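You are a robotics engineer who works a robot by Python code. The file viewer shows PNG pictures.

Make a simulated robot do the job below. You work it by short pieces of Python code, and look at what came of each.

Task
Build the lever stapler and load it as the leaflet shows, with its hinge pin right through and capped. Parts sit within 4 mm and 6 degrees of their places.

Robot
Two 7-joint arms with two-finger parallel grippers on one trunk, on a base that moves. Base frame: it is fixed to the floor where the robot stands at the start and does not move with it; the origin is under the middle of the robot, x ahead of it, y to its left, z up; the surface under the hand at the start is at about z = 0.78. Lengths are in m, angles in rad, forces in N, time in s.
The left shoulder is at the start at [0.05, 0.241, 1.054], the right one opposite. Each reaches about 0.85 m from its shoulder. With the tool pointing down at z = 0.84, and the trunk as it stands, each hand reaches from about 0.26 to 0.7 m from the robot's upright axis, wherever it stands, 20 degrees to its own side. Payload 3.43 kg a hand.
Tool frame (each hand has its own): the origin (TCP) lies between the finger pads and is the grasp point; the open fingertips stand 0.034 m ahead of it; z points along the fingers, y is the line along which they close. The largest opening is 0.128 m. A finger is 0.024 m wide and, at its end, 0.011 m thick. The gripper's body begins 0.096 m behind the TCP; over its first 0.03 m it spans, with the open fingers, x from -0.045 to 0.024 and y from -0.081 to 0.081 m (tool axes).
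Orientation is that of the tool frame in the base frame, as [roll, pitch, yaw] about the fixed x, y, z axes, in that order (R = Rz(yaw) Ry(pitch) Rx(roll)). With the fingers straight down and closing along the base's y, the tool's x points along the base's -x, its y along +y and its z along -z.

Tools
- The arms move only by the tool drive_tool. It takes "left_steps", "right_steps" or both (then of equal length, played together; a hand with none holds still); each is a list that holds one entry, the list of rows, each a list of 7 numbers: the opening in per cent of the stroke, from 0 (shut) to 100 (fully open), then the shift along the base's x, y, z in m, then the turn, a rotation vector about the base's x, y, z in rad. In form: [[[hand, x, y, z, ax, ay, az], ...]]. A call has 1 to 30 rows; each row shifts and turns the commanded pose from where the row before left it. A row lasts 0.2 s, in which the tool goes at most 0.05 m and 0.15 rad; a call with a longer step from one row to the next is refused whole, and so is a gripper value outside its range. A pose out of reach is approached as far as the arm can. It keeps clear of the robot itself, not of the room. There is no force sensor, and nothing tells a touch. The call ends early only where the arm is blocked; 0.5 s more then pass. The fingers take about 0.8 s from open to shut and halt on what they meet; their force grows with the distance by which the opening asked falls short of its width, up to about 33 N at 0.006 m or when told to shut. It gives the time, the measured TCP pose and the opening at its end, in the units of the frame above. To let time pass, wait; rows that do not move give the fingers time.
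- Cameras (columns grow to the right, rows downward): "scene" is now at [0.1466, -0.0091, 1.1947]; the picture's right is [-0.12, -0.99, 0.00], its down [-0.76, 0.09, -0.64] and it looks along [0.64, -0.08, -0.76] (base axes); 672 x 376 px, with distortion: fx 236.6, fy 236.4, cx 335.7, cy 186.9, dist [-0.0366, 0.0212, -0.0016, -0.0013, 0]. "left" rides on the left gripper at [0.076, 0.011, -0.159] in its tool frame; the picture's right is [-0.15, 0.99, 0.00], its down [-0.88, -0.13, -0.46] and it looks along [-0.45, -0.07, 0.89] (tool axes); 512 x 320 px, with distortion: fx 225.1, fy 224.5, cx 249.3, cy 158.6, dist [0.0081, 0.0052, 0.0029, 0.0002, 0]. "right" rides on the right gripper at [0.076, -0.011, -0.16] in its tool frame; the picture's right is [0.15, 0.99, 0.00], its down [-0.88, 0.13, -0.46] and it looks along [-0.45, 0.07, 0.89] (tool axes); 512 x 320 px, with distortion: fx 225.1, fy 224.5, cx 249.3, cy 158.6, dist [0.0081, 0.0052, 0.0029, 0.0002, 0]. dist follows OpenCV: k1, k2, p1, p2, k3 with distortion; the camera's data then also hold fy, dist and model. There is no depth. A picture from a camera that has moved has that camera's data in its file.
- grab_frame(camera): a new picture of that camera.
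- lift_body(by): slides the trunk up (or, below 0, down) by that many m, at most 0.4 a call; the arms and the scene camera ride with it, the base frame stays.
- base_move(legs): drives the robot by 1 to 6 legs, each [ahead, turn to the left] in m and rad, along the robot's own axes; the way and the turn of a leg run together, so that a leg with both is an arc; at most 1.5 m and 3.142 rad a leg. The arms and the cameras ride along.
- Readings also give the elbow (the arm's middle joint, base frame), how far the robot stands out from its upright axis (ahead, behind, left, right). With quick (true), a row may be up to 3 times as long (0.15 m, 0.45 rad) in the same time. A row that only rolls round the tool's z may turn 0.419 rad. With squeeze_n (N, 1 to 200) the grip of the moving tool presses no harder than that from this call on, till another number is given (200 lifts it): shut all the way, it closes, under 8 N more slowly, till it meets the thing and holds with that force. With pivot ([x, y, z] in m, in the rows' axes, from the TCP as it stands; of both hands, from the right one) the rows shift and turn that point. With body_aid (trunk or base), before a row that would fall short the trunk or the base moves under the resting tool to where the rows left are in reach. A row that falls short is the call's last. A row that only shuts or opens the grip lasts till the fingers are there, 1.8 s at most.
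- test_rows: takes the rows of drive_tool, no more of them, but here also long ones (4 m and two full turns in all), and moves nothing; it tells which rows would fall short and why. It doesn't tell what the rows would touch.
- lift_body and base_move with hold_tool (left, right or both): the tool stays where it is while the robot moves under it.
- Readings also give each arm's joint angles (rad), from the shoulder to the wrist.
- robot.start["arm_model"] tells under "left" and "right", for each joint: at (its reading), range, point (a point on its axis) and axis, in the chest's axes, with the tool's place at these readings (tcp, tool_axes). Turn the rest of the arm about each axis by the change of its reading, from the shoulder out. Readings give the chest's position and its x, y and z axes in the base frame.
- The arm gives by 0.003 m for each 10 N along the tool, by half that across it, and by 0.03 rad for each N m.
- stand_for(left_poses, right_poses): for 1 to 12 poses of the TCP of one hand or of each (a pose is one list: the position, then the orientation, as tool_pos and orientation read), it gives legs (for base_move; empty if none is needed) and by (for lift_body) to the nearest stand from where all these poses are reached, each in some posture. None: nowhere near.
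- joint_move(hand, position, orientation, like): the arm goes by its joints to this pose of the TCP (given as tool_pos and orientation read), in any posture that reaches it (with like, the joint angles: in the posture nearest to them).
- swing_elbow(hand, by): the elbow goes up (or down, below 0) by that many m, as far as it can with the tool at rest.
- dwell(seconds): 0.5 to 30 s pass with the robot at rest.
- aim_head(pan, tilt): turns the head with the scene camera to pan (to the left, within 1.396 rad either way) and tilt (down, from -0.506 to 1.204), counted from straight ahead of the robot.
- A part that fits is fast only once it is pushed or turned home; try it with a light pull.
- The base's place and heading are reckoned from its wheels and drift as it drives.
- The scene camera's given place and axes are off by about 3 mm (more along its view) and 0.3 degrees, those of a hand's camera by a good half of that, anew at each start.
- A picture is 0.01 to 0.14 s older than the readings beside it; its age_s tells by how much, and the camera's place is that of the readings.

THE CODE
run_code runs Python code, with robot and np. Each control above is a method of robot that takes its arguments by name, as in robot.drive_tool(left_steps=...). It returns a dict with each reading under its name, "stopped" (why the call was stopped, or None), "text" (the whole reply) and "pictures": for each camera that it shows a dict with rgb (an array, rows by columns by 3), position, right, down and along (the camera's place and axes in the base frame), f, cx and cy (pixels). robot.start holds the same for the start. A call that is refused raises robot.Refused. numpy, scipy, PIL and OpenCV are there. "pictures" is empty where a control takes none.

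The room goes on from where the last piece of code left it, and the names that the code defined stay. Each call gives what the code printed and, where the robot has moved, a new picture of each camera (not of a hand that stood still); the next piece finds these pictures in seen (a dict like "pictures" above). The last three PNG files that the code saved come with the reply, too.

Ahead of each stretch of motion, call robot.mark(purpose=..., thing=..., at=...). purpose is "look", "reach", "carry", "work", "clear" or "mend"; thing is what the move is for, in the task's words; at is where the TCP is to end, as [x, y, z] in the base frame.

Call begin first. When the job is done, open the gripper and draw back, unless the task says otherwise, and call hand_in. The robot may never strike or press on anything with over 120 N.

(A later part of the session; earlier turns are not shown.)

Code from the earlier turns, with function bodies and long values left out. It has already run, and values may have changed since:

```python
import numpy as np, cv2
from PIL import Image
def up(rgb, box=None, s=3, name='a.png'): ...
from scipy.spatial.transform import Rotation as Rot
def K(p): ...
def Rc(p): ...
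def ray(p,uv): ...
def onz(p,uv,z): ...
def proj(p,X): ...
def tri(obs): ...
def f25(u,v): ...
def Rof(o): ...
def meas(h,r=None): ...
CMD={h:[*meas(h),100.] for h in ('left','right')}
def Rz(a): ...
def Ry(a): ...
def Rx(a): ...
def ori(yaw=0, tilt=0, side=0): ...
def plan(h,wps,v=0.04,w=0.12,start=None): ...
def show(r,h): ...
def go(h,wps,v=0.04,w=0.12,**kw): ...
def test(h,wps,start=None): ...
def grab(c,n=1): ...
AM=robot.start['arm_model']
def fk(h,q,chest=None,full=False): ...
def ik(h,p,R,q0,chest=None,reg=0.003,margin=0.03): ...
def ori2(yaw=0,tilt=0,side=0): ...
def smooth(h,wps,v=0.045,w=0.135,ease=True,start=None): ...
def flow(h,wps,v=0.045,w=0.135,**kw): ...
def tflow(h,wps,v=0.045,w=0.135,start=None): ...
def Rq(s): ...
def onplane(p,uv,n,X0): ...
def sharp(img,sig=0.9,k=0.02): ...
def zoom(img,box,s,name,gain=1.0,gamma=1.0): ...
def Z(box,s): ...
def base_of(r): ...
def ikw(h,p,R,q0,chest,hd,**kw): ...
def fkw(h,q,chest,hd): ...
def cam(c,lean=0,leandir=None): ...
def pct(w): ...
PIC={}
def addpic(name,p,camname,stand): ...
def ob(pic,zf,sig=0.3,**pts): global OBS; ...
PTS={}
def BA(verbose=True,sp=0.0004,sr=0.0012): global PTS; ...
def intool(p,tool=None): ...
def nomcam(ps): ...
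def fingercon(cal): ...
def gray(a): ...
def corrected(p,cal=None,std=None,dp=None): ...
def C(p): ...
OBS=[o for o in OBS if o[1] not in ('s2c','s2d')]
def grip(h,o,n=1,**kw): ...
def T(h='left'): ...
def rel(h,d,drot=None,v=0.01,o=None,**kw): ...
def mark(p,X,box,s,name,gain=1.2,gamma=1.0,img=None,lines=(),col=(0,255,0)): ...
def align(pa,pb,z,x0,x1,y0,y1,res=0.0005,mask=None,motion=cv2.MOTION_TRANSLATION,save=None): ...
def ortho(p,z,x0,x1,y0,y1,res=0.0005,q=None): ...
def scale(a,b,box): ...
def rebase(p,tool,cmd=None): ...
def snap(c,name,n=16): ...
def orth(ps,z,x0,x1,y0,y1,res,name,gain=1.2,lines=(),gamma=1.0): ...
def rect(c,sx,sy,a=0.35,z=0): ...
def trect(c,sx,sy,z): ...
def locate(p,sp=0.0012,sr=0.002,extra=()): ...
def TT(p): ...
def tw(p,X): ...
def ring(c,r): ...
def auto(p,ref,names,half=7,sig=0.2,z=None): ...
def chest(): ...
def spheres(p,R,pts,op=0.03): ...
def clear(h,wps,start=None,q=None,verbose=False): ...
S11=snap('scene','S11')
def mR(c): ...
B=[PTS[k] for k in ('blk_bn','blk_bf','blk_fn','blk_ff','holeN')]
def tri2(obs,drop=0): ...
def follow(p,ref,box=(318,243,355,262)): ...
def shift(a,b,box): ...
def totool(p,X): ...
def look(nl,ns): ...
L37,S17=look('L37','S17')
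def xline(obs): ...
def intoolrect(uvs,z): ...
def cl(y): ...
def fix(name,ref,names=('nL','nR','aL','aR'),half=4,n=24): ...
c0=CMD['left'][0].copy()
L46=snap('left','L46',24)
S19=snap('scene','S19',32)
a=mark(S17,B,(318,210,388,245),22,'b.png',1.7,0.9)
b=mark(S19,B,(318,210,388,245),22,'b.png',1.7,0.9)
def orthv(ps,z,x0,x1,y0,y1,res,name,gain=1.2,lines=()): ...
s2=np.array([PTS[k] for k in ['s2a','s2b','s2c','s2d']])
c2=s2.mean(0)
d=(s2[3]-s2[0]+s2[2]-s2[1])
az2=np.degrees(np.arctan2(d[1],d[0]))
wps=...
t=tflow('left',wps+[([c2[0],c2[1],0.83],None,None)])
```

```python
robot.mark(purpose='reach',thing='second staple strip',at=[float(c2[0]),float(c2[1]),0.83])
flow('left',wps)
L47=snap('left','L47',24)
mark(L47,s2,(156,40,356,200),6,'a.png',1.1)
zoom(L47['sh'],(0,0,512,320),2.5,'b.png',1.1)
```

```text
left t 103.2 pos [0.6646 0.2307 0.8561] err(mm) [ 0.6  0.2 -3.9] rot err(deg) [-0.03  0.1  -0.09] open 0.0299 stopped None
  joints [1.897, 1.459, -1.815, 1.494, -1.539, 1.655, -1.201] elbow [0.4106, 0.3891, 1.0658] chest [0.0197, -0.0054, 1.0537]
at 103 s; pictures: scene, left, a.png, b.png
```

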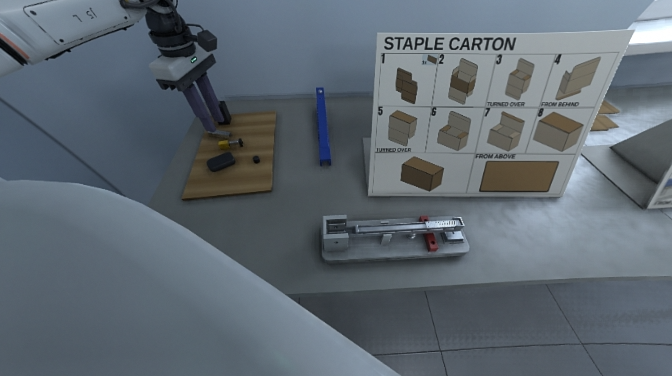

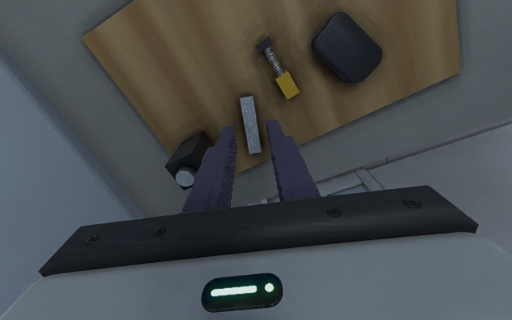

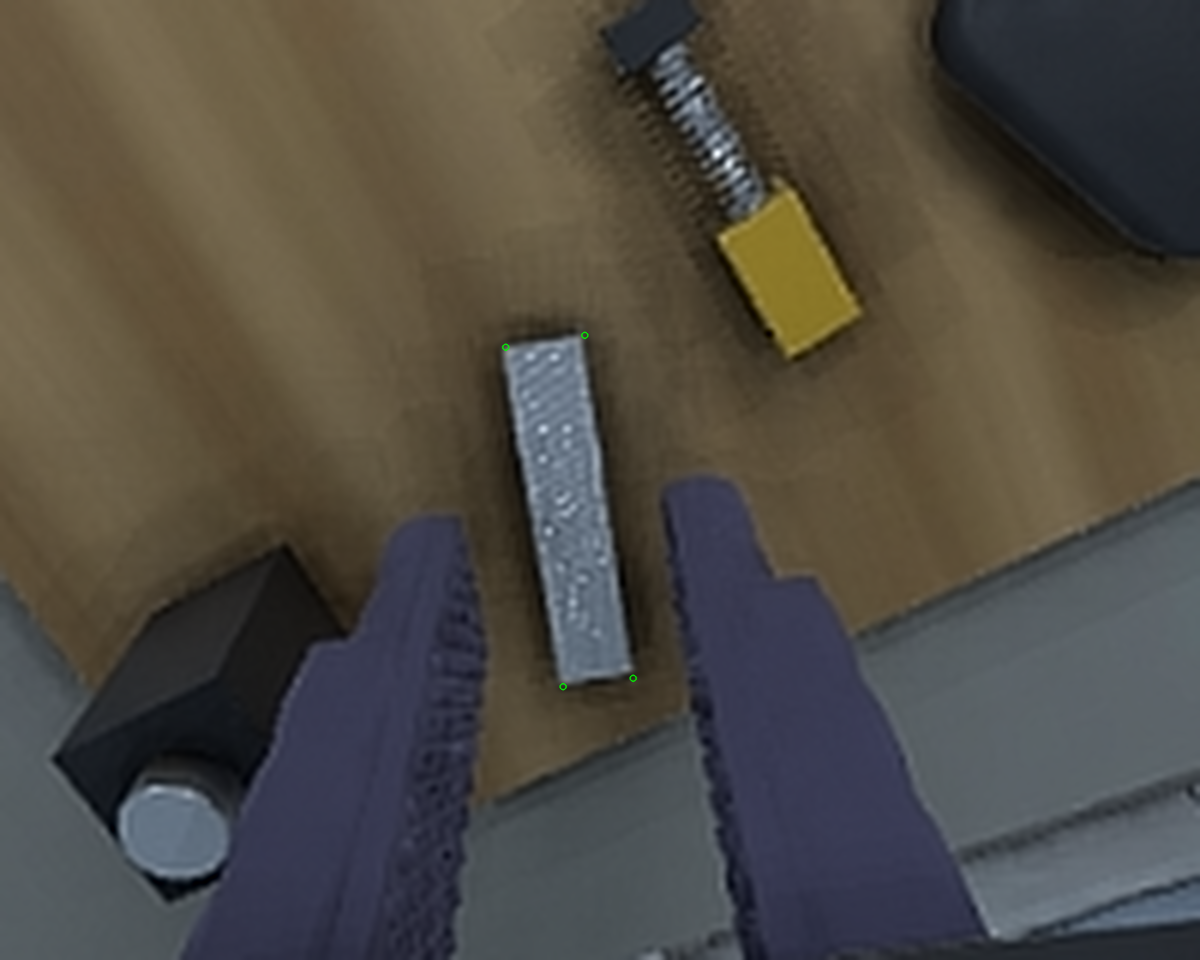

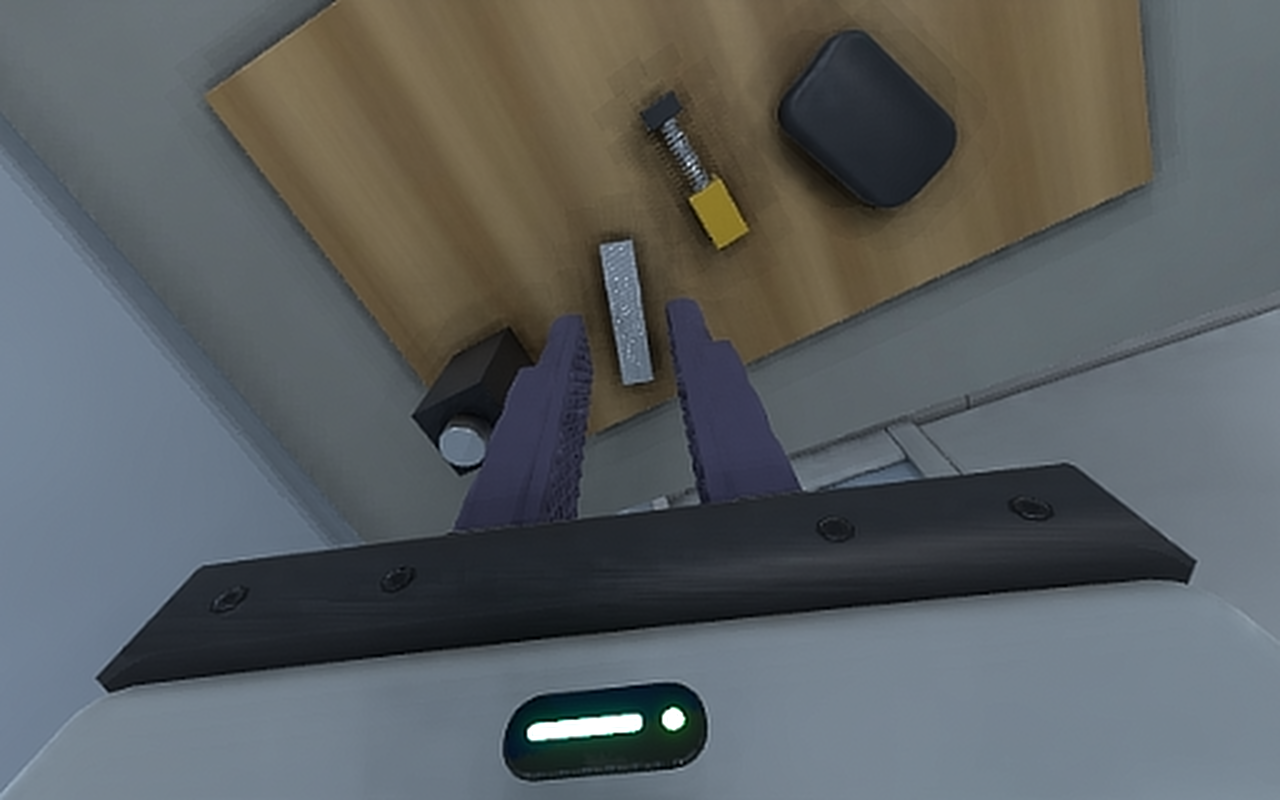

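```python
ob('L47',Z((156,40),6),s2b=(582,336),s2a=(503,345),s2d=(561,683),s2c=(633,673),y1=(861,312),y2=(793,191),y3=(719,237),y4=(789,359),pinh=(174,831))
for n in ['s2a','s2b','s2c','s2d']: print(n,proj(C(L47),PTS[n]), [o[2] for o in OBS if o[0]=='L47' and o[1]==n])
```

```text
s2a [[252.9663  95.3806]] [array([239.4167,  97.0833])]
s2b [[239.7939  97.3734]] [array([252.5833,  95.5833])]
s2c [[249.3511 153.9479]] [array([261.0833, 151.75  ])]
s2d [[261.0268 152.5441]] [array([249.0833, 153.4167])]
at 103 s; pictures: none, as the robot has not moved
```

```python
ob('L47',Z((156,40),6),s2a=(582,336),s2b=(503,345),s2c=(561,683),s2d=(633,673))
for n in ['y1','y2','y3','y4','pinh']: print(n,proj(C(L47),PTS[n]), [o[2] for o in OBS if o[0]=='L47' and o[1]==n])
locate(L47)
s2n=np.array([onz(C(L47),[o[2] for o in OBS if o[0]=='L47' and o[1]==n][0],0.7995) for n in ['s2a','s2b','s2c','s2d']]); print(s2n, totool(L47,s2n), totool(L47,s2n).mean(0))
```

```text
y1 [[299.4872  91.9911]] [array([299.0833,  91.5833])]
y2 [[288.3207  70.8523]] [array([287.75  ,  71.4167])]
y3 [[275.766   78.9348]] [array([275.4167,  79.0833])]
y4 [[287.498   99.8694]] [array([287.0833,  99.4167])]
pinh [[184.3695 178.1377]] [array([184.5833, 178.0833])]
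L47 dp [-0.23 -0.12  1.06] [ 0.07  0.02 -0.07] res [[-0.1, 0.29], [0.08, -0.56], [-0.07, -0.17], [-0.02, 0.31], [-0.01, -0.33], [0.11, -0.27], [0.17, 0.23], [0.11, 0.21], [-0.26, 0.46]]
  true TCP [0.6644 0.2306 0.8572] cmd [0.664  0.2305 0.86  ] t2 [0.6649 0.2316 0.8562]
[[0.6504 0.2027 0.7995]
 [0.6626 0.1991 0.7995]
 [0.6778 0.2583 0.7995]
 [0.6652 0.2615 0.7995]] [[ 0.0304  0.0063  0.0577]
 [ 0.0309 -0.0064  0.0577]
 [-0.0302 -0.0061  0.0576]
 [-0.0302  0.007   0.0576]] [0.0002 0.0002 0.0577]
at 103 s; pictures: none, as the robot has not moved
```

```python
go('left',[([c2[0]-0.0003,c2[1],0.838],None,pct(0.026),0.022),([c2[0]-0.0003,c2[1],0.8313],None,None,0.007)])
L48=snap('left','L48',24); auto(L48,L47,['s2a','s2b','y1','y2','y3','y4'],half=4); locate(L48)
mark(L48,s2n,(156,40,356,200),6,'a.png',1.1)
print(totool(L48,s2n))
```

```text
left t 104.4 pos [0.6641 0.2294 0.8272] err(mm) [ 0.4 -1.1 -4.1] rot err(deg) [ 0.01  0.03 -0.26] open 0.0255 stopped None
  joints [1.838, 1.459, -1.838, 1.497, -1.539, 1.573, -1.199] elbow [0.4119, 0.3876, 1.0653] chest [0.0196, -0.0054, 1.0538]
y2 lost
L48 dp [ 1.28 -0.09  2.05] [-0.   -0.01  0.05] res [[-0.21, 0.1], [0.04, 0.13], [0.19, 0.01], [-0.04, -0.13], [-0.01, -0.07]]
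  true TCP [0.6654 0.2293 0.8293] cmd [0.6637 0.2305 0.8313] t2 [0.6651 0.23   0.8295]
[[ 0.0295  0.0077  0.0298]
 [ 0.0299 -0.005   0.0298]
 [-0.0312 -0.0047  0.0297]
 [-0.0311  0.0084  0.0297]]
at 104 s; pictures: scene, left, a.png
```

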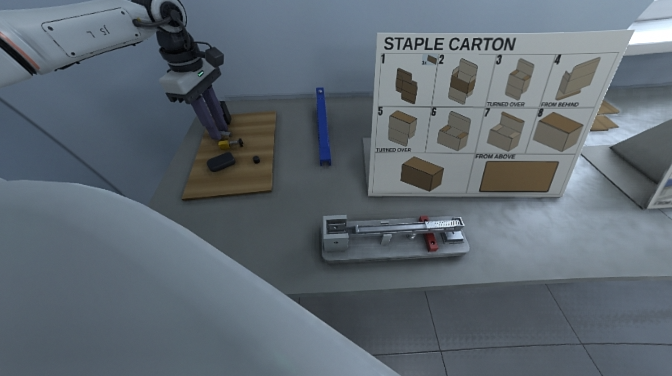

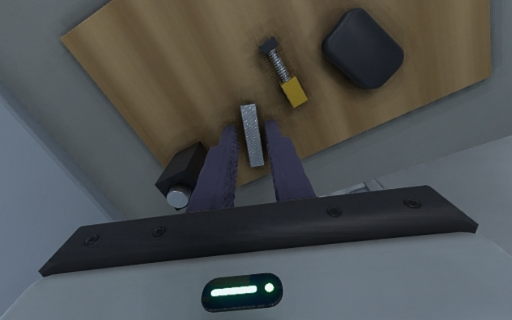

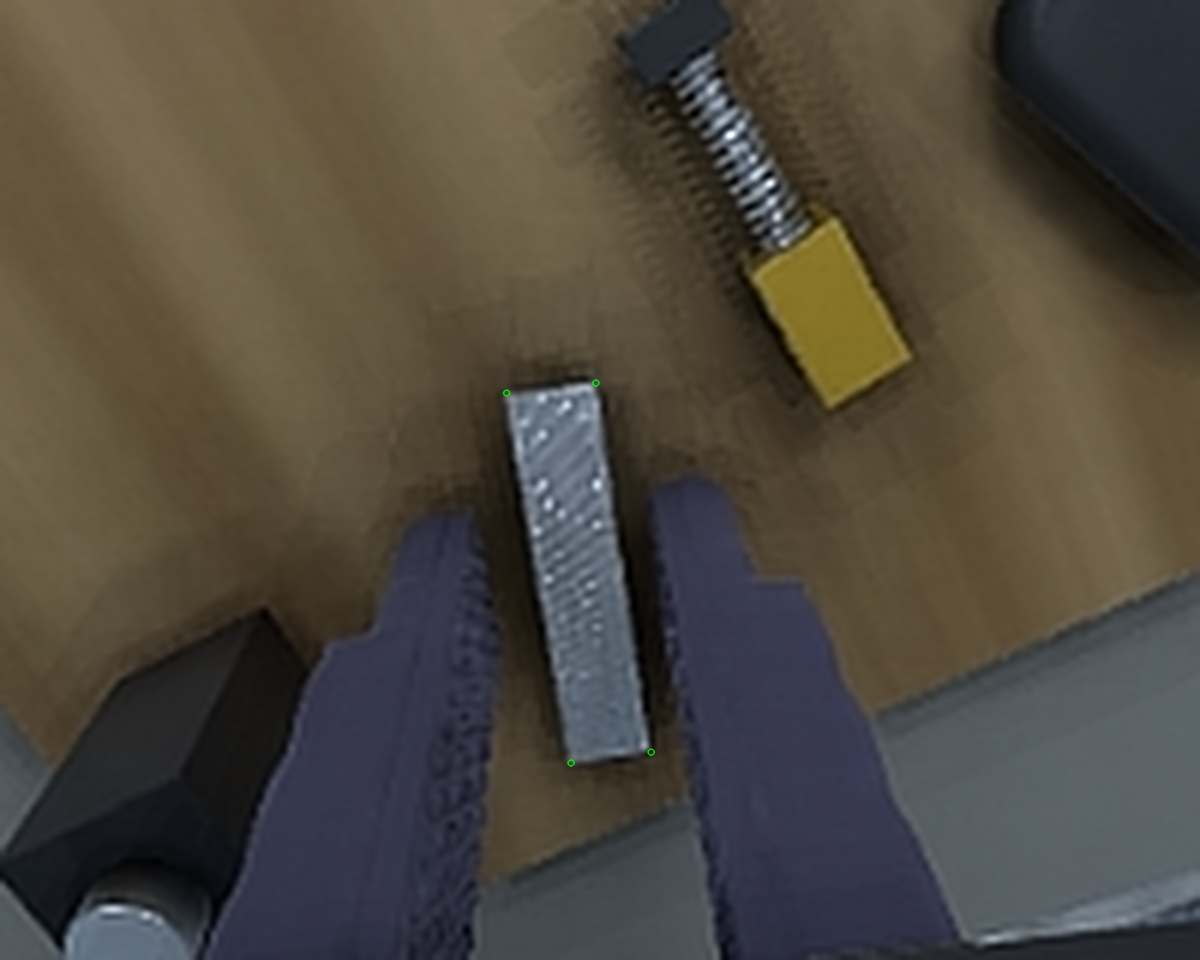

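```python
rel('left',[-0.001,0.0003,0],o=pct(0.02),squeeze_n=12)
grip('left',0,squeeze_n=12)
L49=snap('left','L49',24); auto(L49,L47,['y1','y3','y4'],half=4); locate(L49)
zoom(L49['sh'],(156,40,356,200),6,'a.png',1.1)
```

```text
left t 105.2 pos [0.6643 0.2314 0.8292] err(mm) [ 1.6  0.6 -2.1] rot err(deg) [-0.13 -0.06 -0.26] open 0.0196 stopped None
  joints [1.838, 1.464, -1.834, 1.503, -1.541, 1.574, -1.199] elbow [0.4092, 0.3896, 1.0615] chest [0.0196, -0.0054, 1.0538]
left t 106.2 pos [0.6643 0.2315 0.8291] err(mm) [ 1.6  0.7 -2.2] rot err(deg) [-0.1   0.06 -0.26] open 0.0124 stopped None
  joints [1.838, 1.464, -1.836, 1.503, -1.541, 1.574, -1.199] elbow [0.4092, 0.3896, 1.0615] chest [0.0196, -0.0054, 1.0538]
L49 dp [-0.17 -0.73 -0.08] [-0.    0.    0.02] res [[0.1, -0.06], [-0.05, 0.08], [-0.05, -0.04]]
  true TCP [0.6641 0.2308 0.829 ] cmd [0.6627 0.2308 0.8313] t2 [0.6633 0.2299 0.8297]
at 106 s; pictures: scene, left, a.png
```

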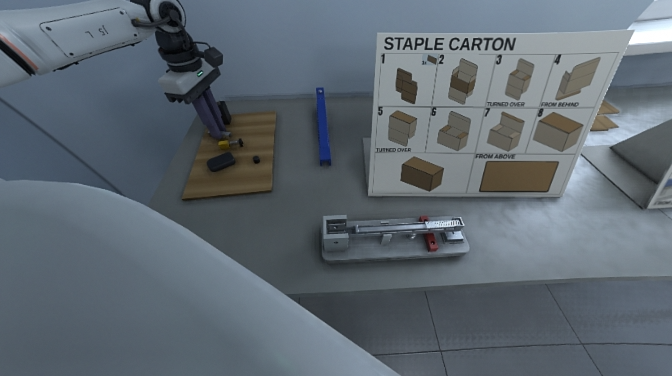

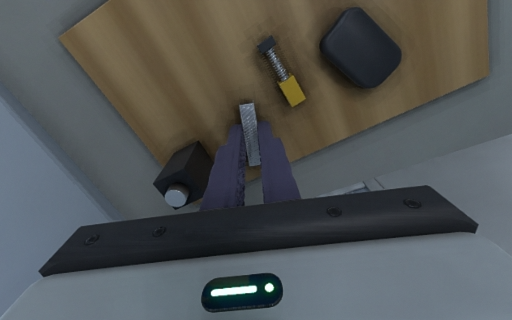

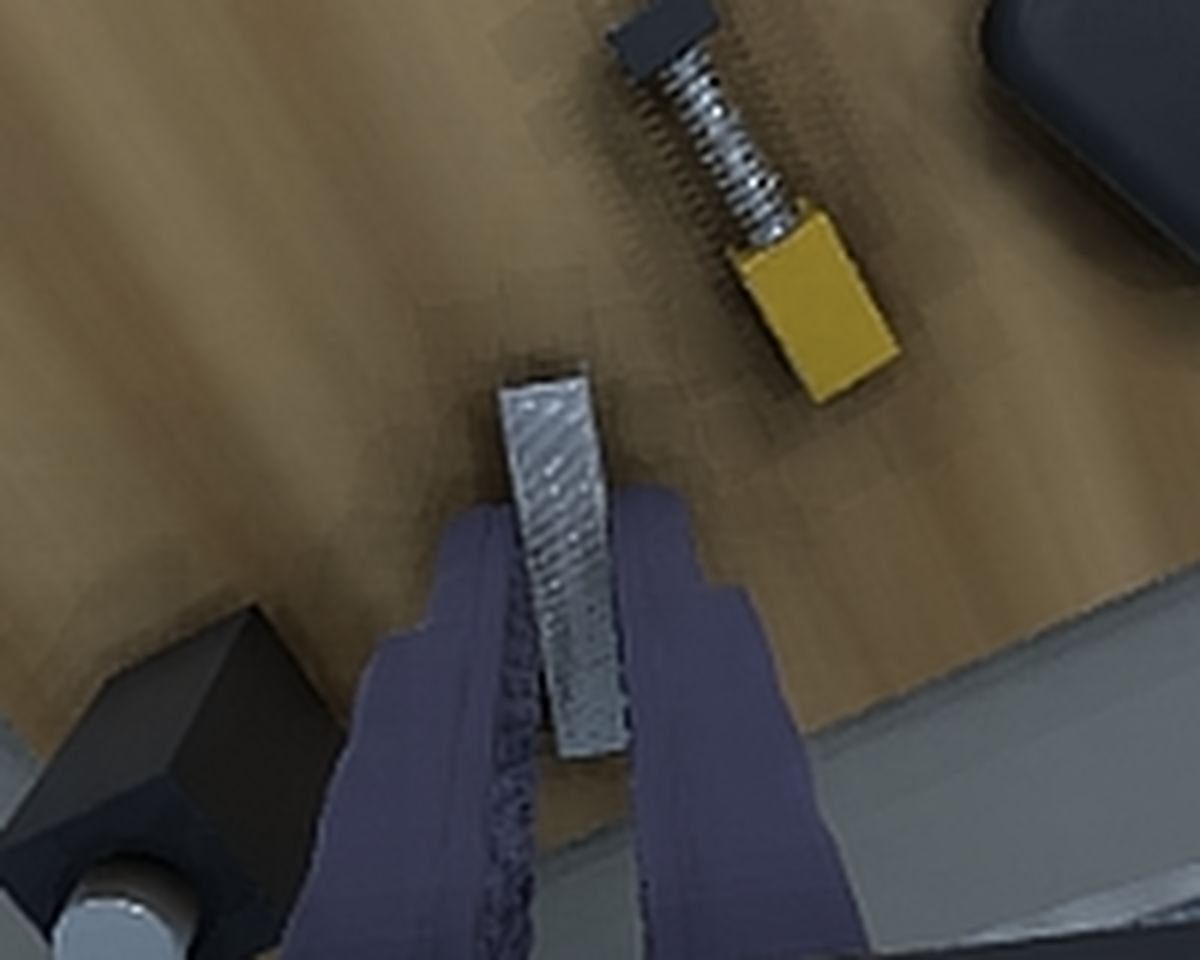

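```python
zf=Z((156,40),6)
s2t=np.array([onplane(T(),zf(*uv),[0,0,1],[0,0,0.0295]) for uv in [(586,377),(501,388),(561,757)]]); print(s2t)
robot.mark(purpose='carry',thing='second staple strip',at=[0.3468,-0.1848,0.866])
wps=[([0.661,0.229,0.86],None,None),([0.63,0.20,0.895],None,None),([0.50,0.08,0.915],cam(-97),None),([0.365,-0.09,0.915],cam(-90.5),None),([0.3466,-0.172,0.897],cam(-89.55),None),([0.3463,-0.183,0.885],cam(-89.55),None)]
clear('left',wps)
flow('left',wps,v=0.04)
L50=fix('L50',L46,('rF','rN','aL','aR'))
zoom(L50['sh'],(176,0,336,220),5,'a.png',1.1)
```

```text
[[ 0.0305  0.0065  0.0295]
 [ 0.0307 -0.0056  0.0295]
 [-0.0299 -0.0061  0.0295]]
leaflet clearance (0.10519823838976212, 'finger', 13) lowest (np.float64(0.9380445077038481), 'body', 0) q end [ 1.91  0.36 -1.71  1.9  -1.28  1.46  0.53] elbow [0.4795 0.0849 1.1498]
left t 109.9 pos [ 0.3467 -0.1821  0.8831] err(mm) [ 0.4  0.9 -1.9] rot err(deg) [ 0.4  -0.15  0.05] open 0.0124 stopped None
  joints [1.909, 0.361, -1.716, 1.902, -1.274, 1.457, 0.532] elbow [0.4785, 0.0828, 1.1478] chest [0.0181, -0.0053, 1.0516]
aL lost
aR lost
L50 dp [ 0.83  0.88 -0.82] [ 0.02 -0.01 -0.01] res [[0.12, -0.09], [-0.13, 0.1]]
  true TCP [ 0.3475 -0.1817  0.8829] cmd [ 0.3463 -0.183   0.885 ] t2 [ 0.3469 -0.1826  0.8836]
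at 110 s; pictures: scene, left, a.png
```

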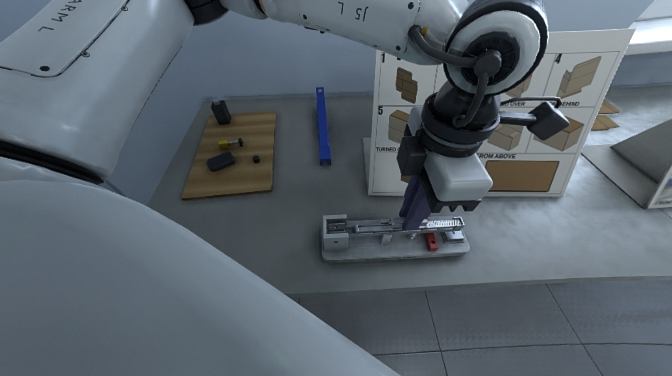

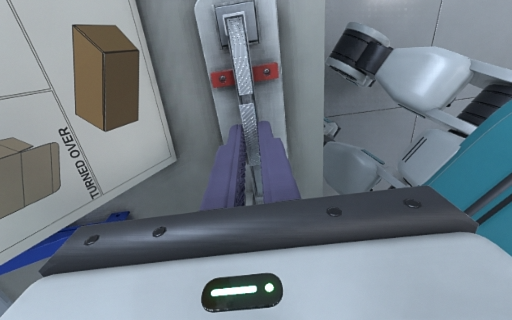

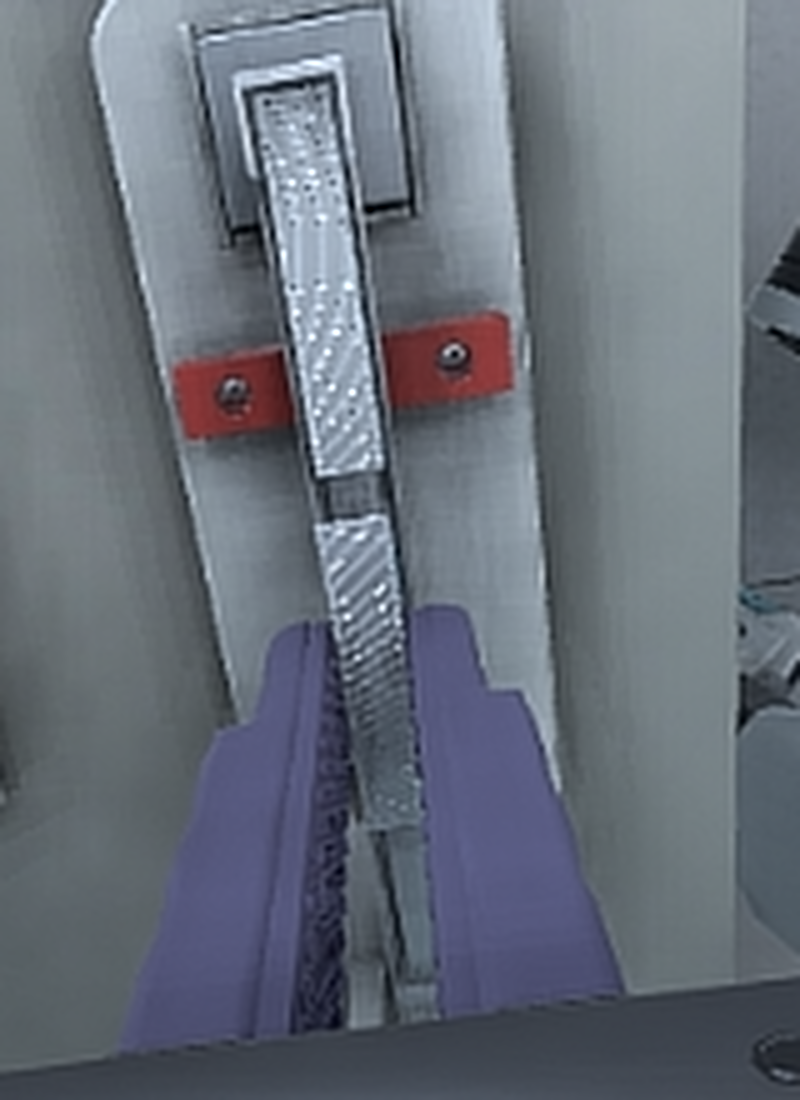

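```python
auto(L50,L46,['aL2','aR2'],half=4); locate(L50)
zf=Z((176,0),5)
e1=np.array([onz(C(L50),zf(*uv),0.8355) for uv in [(316,478),(384,470)]]); print('strip1 rear',e1,e1.mean(0))
s2t=np.array([onplane(T(),Z((156,40),6)(*uv),[0,0,1],[0,0,0.0295]) for uv in [(586,377),(501,388),(561,757)]])
s2t=np.array([[0.0306,0.0066,0.0295],[0.0306,-0.0057,0.0295],[-0.030,-0.0061,0.0295],[-0.030,0.0062,0.0295]])
print(tw(L50,s2t))
mark(L50,tw(L50,s2t),(226,80,286,180),10,'a.png',1.1)
ln=[[(cl(y)+0.0005+s,y) for y in(-0.29,-0.09)] for s in(0,)]
orthv([L46,L50],0.831,0.327,0.367,-0.29,-0.09,0.00015,'b.png',1.1,ln)
```

```text
aL2 cc 0.7891552133446755
L50 dp [ 0.84  0.89 -0.77] [ 0.02 -0.01 -0.03] res [[0.12, -0.1], [-0.14, 0.08], [-0.05, -0.04], [0.06, 0.07]]
  true TCP [ 0.3475 -0.1817  0.8829] cmd [ 0.3463 -0.183   0.885 ] t2 [ 0.3469 -0.1826  0.8836]
strip1 rear [[ 0.3537 -0.2162  0.8355]
 [ 0.3413 -0.2159  0.8355]] [ 0.3475 -0.216   0.8355]
[[ 0.3412 -0.2122  0.8533]
 [ 0.3535 -0.2121  0.8533]
 [ 0.3534 -0.1515  0.8536]
 [ 0.3411 -0.1516  0.8535]]
at 110 s; pictures: a.png, b.png
```

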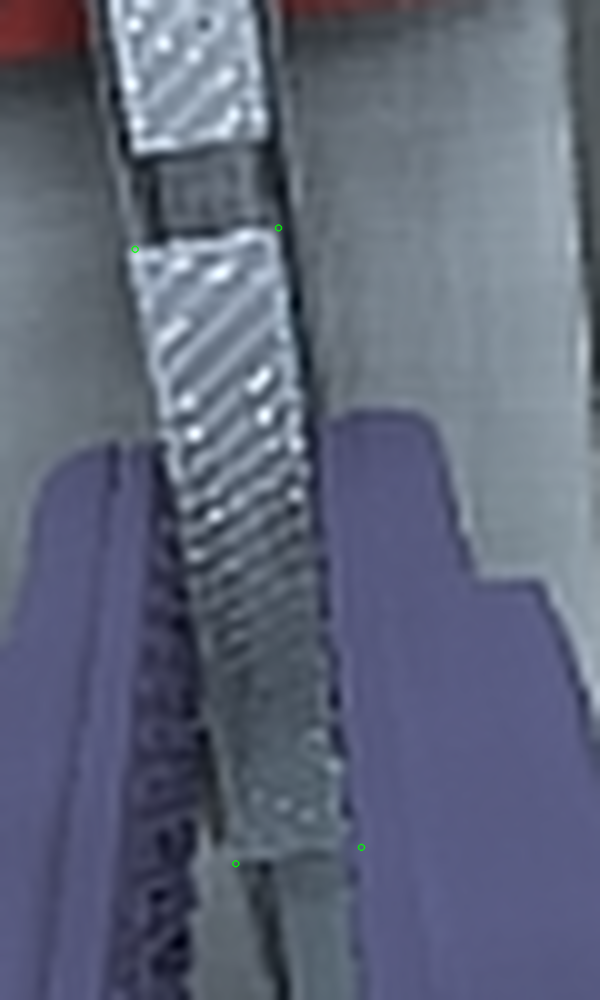

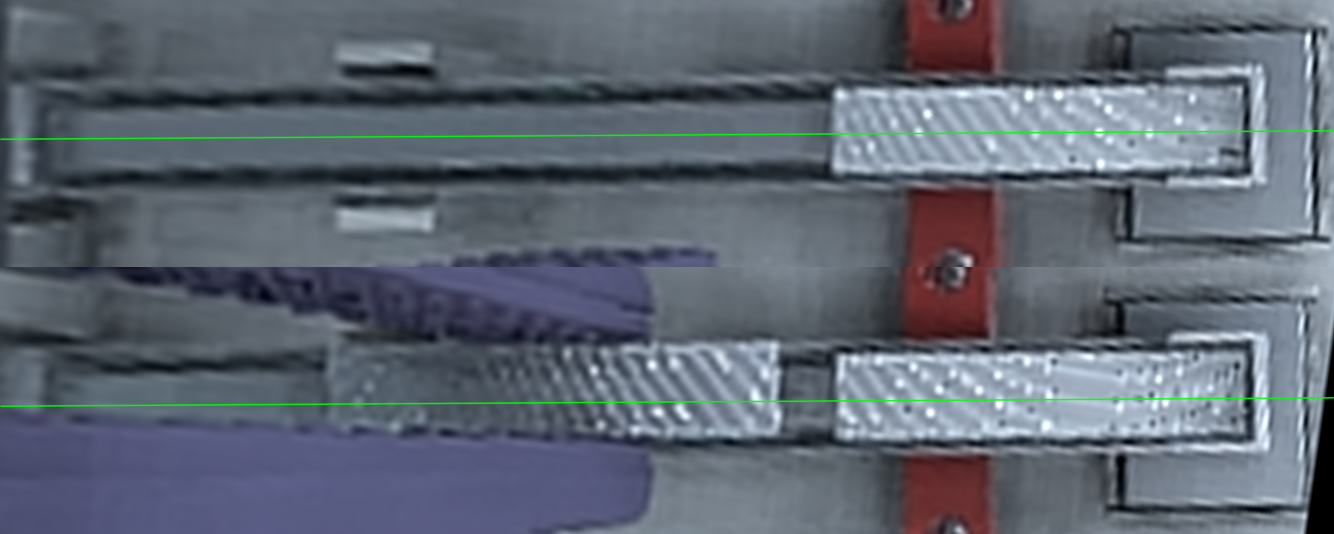

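```python
rel('left',[-0.0002,-0.0022,-0.0055],drot=[-0.2,0,0.6],v=0.006)
L51=fix('L51',L50,('rF','rN','aL2','aR2'))
print(tw(L51,s2t))
mark(L51,tw(L51,s2t),(226,80,286,180),10,'a.png',1.3)
orthv([L46,L51],0.831,0.327,0.367,-0.29,-0.09,0.00015,'b.png',1.1,ln)
```

```text
left t 110.6 pos [ 0.3479 -0.1856  0.8766] err(mm) [ 1.8 -0.4 -2.9] rot err(deg) [ 0.09 -0.04 -0.03] open 0.0124 stopped None
  joints [1.901, 0.361, -1.723, 1.908, -1.293, 1.438, 0.548] elbow [0.4805, 0.0855, 1.1448] chest [0.0181, -0.0053, 1.0516]
rF lost
rN lost
aL2 lost
aR2 lost
Traceback (most recent call last):
  File "code84", line 4, in fix
    L=snap('left',name,n); auto(L,ref,names,half=half); locate(L); return L
                                                        ~~~~~~^^^
  File "code53", line 13, in locate
    s=least_squares(f,np.zeros(6),x_scale=0.001); p['dp']=s.x
  File "code53", line 12, in <lambda>
    f=lambda dp:np.r_[((proj(corrected(p,dp=dp),X)-uv)/sg[:,None]).ravel(),dp/np.r_[[sp]*3,[sr]*3]]
                        ~~~~^^^^^^^^^^^^^^^^^^^^^^
  File "code3", line 14, in proj
    Xc=(X-np.array(p['position']))@Rc(p)
        ~^~~~~~~~~~~~~~~~~~~~~~~~
ValueError: operands could not be broadcast together with shapes (1,0) (3,)
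at 111 s; pictures: scene, left
```

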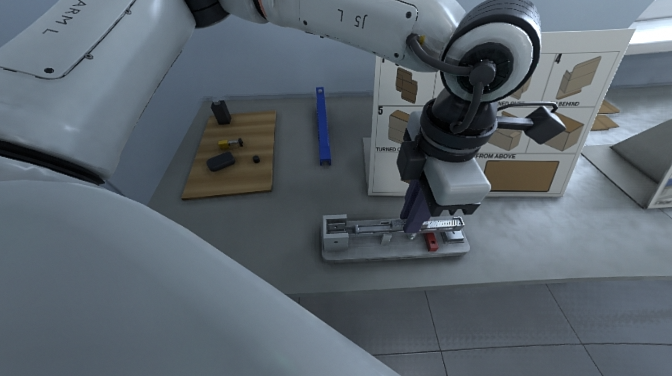

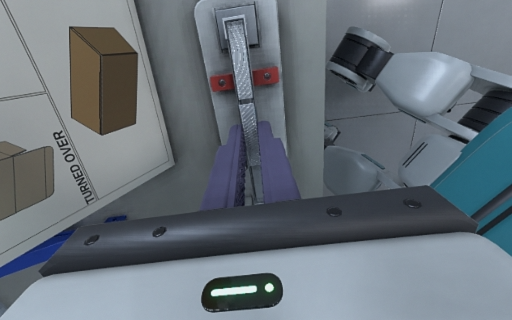

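```python
def auto(p,ref,names,half=5,sig=0.2,search=5):
    res=0.00025
    for n in names:
        X=PTS[n]; w=half*0.001; W=w+search*0.001
        A=gray(ortho(ref,X[2],X[0]-w,X[0]+w,X[1]-w,X[1]+w,res)).astype(np.float32); Bm=gray(ortho(p,X[2],X[0]-W,X[0]+W,X[1]-W,X[1]+W,res)).astype(np.float32)
        m=cv2.matchTemplate(Bm,A,cv2.TM_CCOEFF_NORMED); i,j=np.unravel_index(m.argmax(),m.shape); cc=m[i,j]
        if i in(0,m.shape[0]-1) or j in(0,m.shape[1]-1) or cc<0.6: print(n,'lost',cc); continue
        sp=lambda a,b,c:0.5*(a-c)/(a-2*b+c)
        di=i+sp(m[i-1,j],cc,m[i+1,j])-search*0.001/res; dj=j+sp(m[i,j-1],cc,m[i,j+1])-search*0.001/res
        uv=proj(C(p),X+np.array([-di*res,-dj*res,0]))[0]; ob(p['name'],lambda u,v:(u,v),sig=sig,**{n:tuple(uv)})
        if cc<0.85: print(n,'cc',cc)
L51=PIC['L51']; auto(L51,L50,('rF','rN','aL2','aR2')); locate(L51)
print(tw(L51,s2t))
mark(L51,tw(L51,s2t),(226,80,286,180),10,'a.png',1.3)
orthv([L46,L51],0.831,0.327,0.367,-0.29,-0.09,0.00015,'b.png',1.1,ln)
```

```text
rF cc 0.8173355
L51 dp [-1.37  1.51  0.83] [0.01 0.02 0.01] res [[0.02, 0.06], [0.06, 0.11], [0.0, 0.03], [-0.04, -0.14]]
  true TCP [ 0.3465 -0.1841  0.8774] cmd [ 0.3461 -0.1852  0.8795] t2 [ 0.3467 -0.1838  0.8779]
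[[ 0.3405 -0.2149  0.848 ]
 [ 0.3528 -0.2147  0.848 ]
 [ 0.3521 -0.1541  0.8478]
 [ 0.3398 -0.1543  0.8478]]
at 111 s; pictures: a.png, b.png
```

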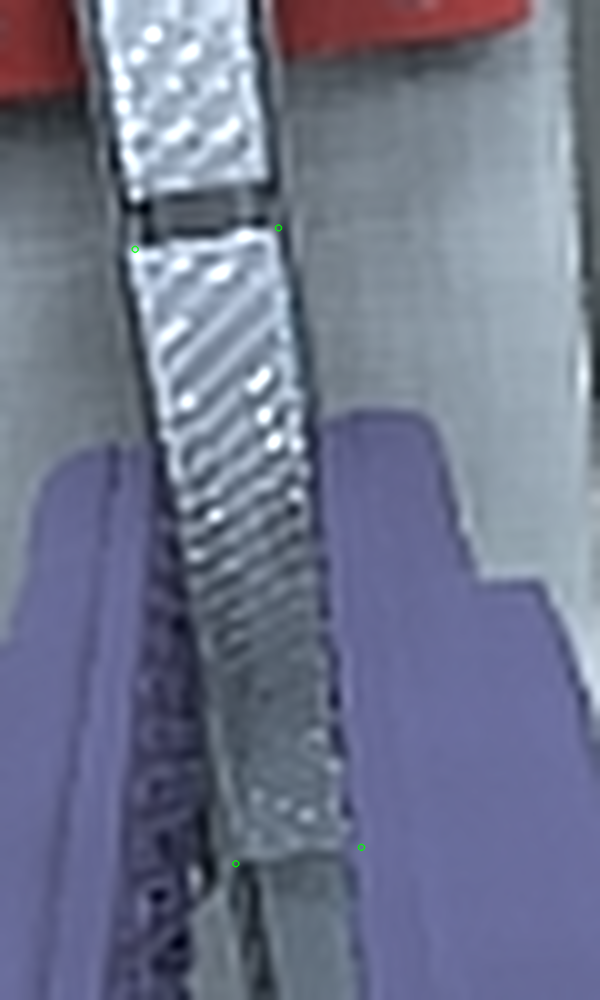

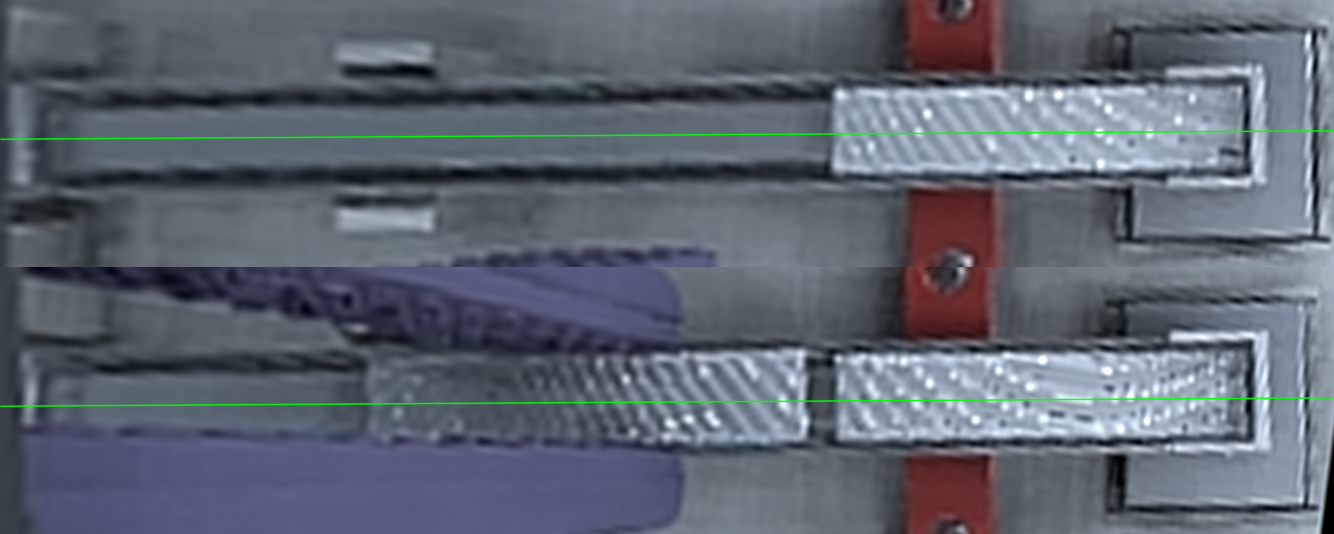

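```python
rel('left',[0.0003,0,-0.0045],v=0.005)
L52=fix('L52',L51,('rF','rN','aL2','aR2'),half=5)
print(tw(L52,s2t))
mark(L52,tw(L52,s2t),(226,80,286,180),10,'a.png',1.3)
orthv([L46,L52],0.831,0.327,0.367,-0.29,-0.09,0.00015,'b.png',1.1,ln)
```

```text
left t 111.0 pos [ 0.3473 -0.1843  0.872 ] err(mm) [ 0.9  0.9 -3. ] rot err(deg) [ 0.08  0.09 -0.03] open 0.0124 stopped None
  joints [1.892, 0.361, -1.73, 1.909, -1.302, 1.433, 0.546] elbow [0.4787, 0.0834, 1.1454] chest [0.0182, -0.0054, 1.0516]
L52 dp [0.16 0.53 1.02] [-0. -0. -0.] res [[-0.19, 0.01], [0.16, -0.09], [-0.03, 0.02], [0.05, 0.09]]
  true TCP [ 0.3475 -0.1838  0.873 ] cmd [ 0.3464 -0.1852  0.875 ] t2 [ 0.3471 -0.1846  0.8742]
[[ 0.3414 -0.2146  0.8436]
 [ 0.3537 -0.2144  0.8436]
 [ 0.3531 -0.1538  0.8434]
 [ 0.3408 -0.154   0.8434]]
at 111 s; pictures: scene, left, a.png, b.png
```

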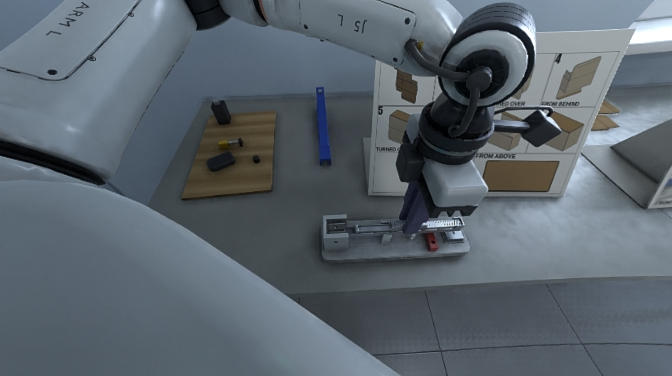

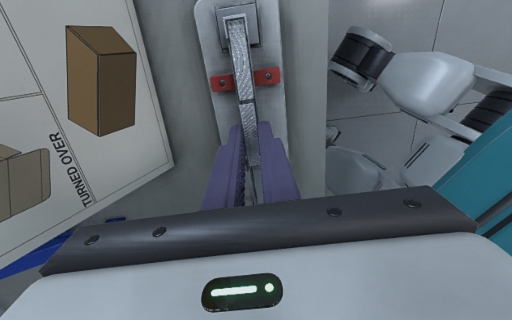

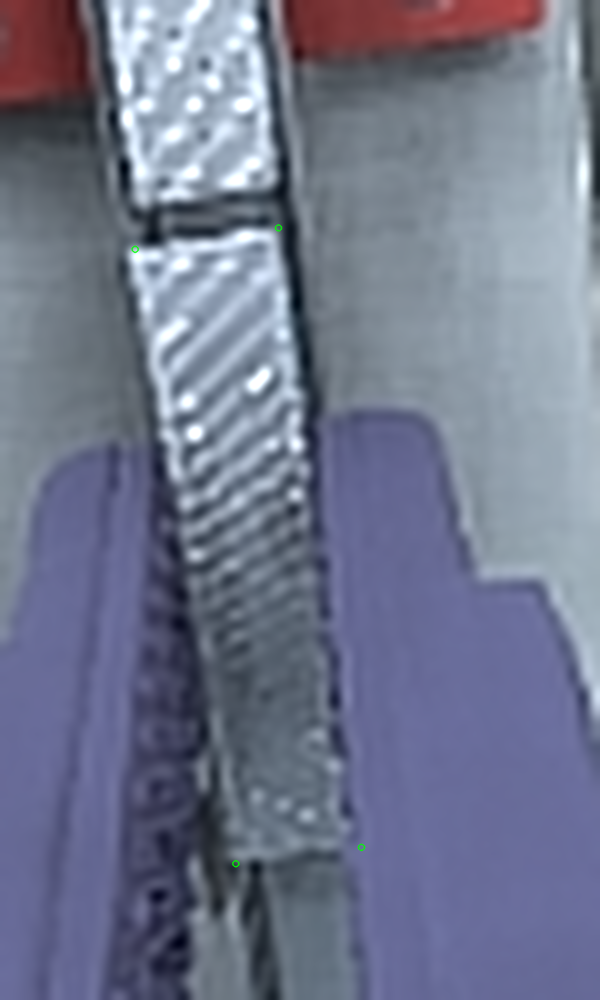

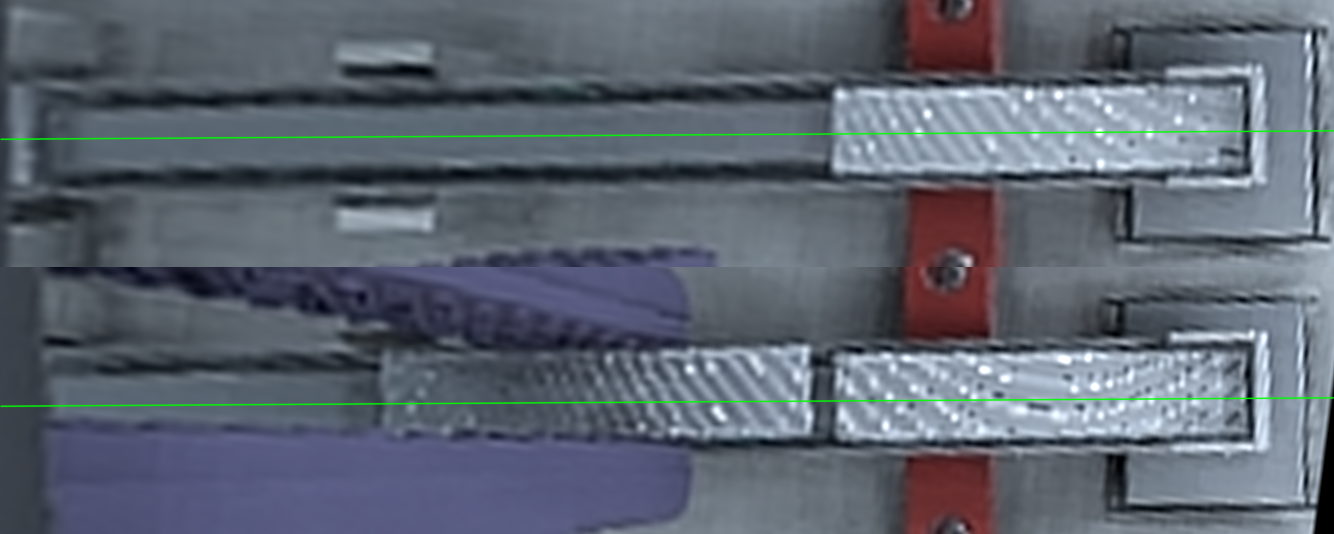

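```python
go('left',[(CMD['left'][0]+[0,-0.0003,-0.004],None,None,0.004),(CMD['left'][0]+[0,-0.0011,-0.0072],None,None,0.003)])
L53=fix('L53',L52,('rF','rN','aL2','aR2'),half=5)
print(tw(L53,s2t))
mark(L53,tw(L53,s2t),(226,80,286,180),10,'a.png',1.3)
orthv([L46,L53],0.8355,0.327,0.367,-0.29,-0.09,0.00015,'b.png',1.1,ln)
```

```text
left t 112.1 pos [ 0.3465 -0.186   0.8662] err(mm) [ 0.1  0.3 -1.6] rot err(deg) [ 0.08  0.09 -0.03] open 0.0124 stopped None
  joints [1.88, 0.358, -1.738, 1.909, -1.316, 1.421, 0.55] elbow [0.4812, 0.0838, 1.1424] chest [0.018, -0.0054, 1.0516]
rN cc 0.7435476
L53 dp [ 1.04  1.25 -0.14] [ 0.01 -0.01  0.02] res [[-0.01, 0.22], [-0.08, -0.04], [0.17, -0.14], [-0.11, -0.01]]
  true TCP [ 0.3476 -0.1849  0.8665] cmd [ 0.3464 -0.1863  0.8678] t2 [ 0.3474 -0.1862  0.8667]
[[ 0.3416 -0.2157  0.8371]
 [ 0.3539 -0.2155  0.8371]
 [ 0.3532 -0.1549  0.8369]
 [ 0.3409 -0.1551  0.8369]]
at 112 s; pictures: scene, left, a.png, b.png
```

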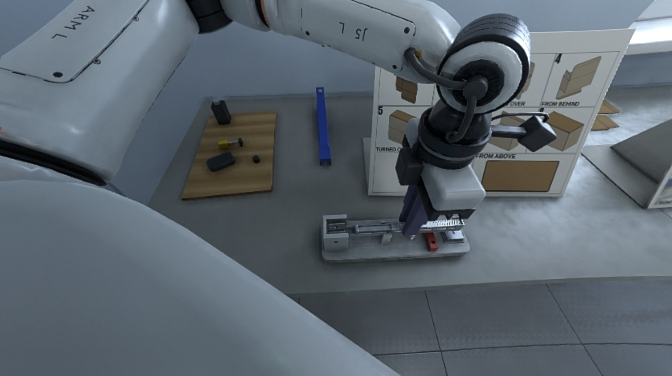

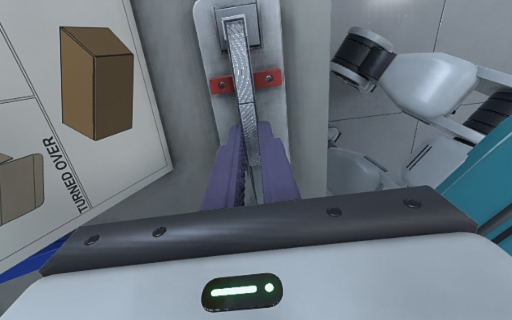

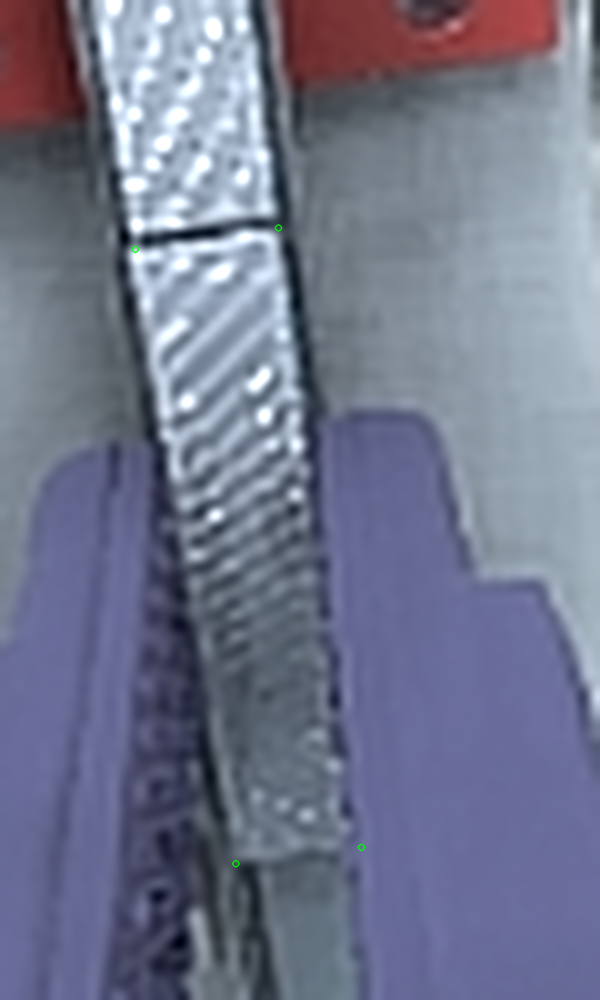

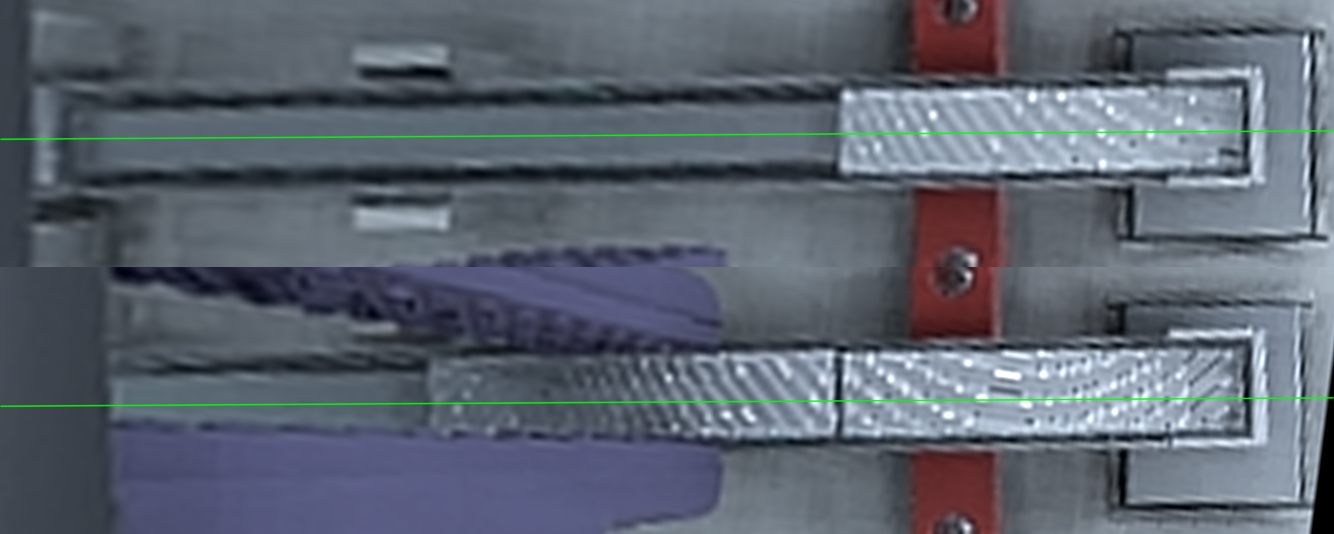

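```python
rel('left',[0,-0.0005,-0.0007],v=0.003)
robot.mark(purpose='clear',thing='second staple strip',at=[0.349,-0.15,0.895])
grip('left',pct(0.026),n=3)
flow('left',[(CMD['left'][0]+[0,0.002,0.012],None,None),([0.349,-0.15,0.897],cam(-85),pct(0.03))],v=0.025)
L54,S20=look('L54','S20'); auto(L54,L46,('rF','rN'),half=5); locate(L54)
orthv([L46,L54],0.8355,0.317,0.377,-0.29,-0.04,0.0002,'b.png',1.1,ln)
zoom(S20['sh'],(310,195,480,275),7,'a.png',1.1)
print(AM['left']['range'])
```

```text
left t 112.4 pos [ 0.3465 -0.1865  0.8661] err(mm) [ 0.1  0.3 -1. ] rot err(deg) [ 0.09 -0.03  0.08] open 0.0124 stopped None
  joints [1.88, 0.354, -1.738, 1.906, -1.316, 1.422, 0.55] elbow [0.4813, 0.0823, 1.1398] chest [0.0179, -0.0052, 1.0517]
left t 113.6 pos [ 0.3471 -0.185   0.8645] err(mm) [ 0.7  1.8 -2.6] rot err(deg) [ 0.14 -0.03 -0.03] open 0.0256 stopped None
  joints [1.878, 0.354, -1.74, 1.906, -1.318, 1.421, 0.55] elbow [0.4813, 0.0823, 1.1398] chest [0.0181, -0.0054, 1.0516]
left t 114.8 pos [ 0.3499 -0.1502  0.895 ] err(mm) [ 0.9 -0.2 -2. ] rot err(deg) [-0.1  -0.21 -0.14] open 0.0295 stopped None
  joints [1.944, 0.468, -1.698, 2.014, -1.253, 1.473, 0.62] elbow [0.4847, 0.1188, 1.1551] chest [0.0181, -0.0053, 1.0516]
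rF cc 0.6510504
rN cc 0.7654561
L54 dp [ 0.56 -0.01  0.01] [-0.   -0.01 -0.01] res [[-0.01, -0.07], [-0.0, 0.07]]
  true TCP [ 0.3502 -0.1501  0.8957] cmd [ 0.349 -0.15   0.897] t2 [ 0.3503 -0.151   0.8951]
[[-1.15192, 2.96706], [-0.40143, 2.56563], [-2.56563, 2.56563], [0.03491, 2.51327], [-2.86234, 2.86234], [-2.00713, 2.00713], [-3.00197, 3.00197]]
at 115 s; pictures: scene, left, b.png, a.png
```

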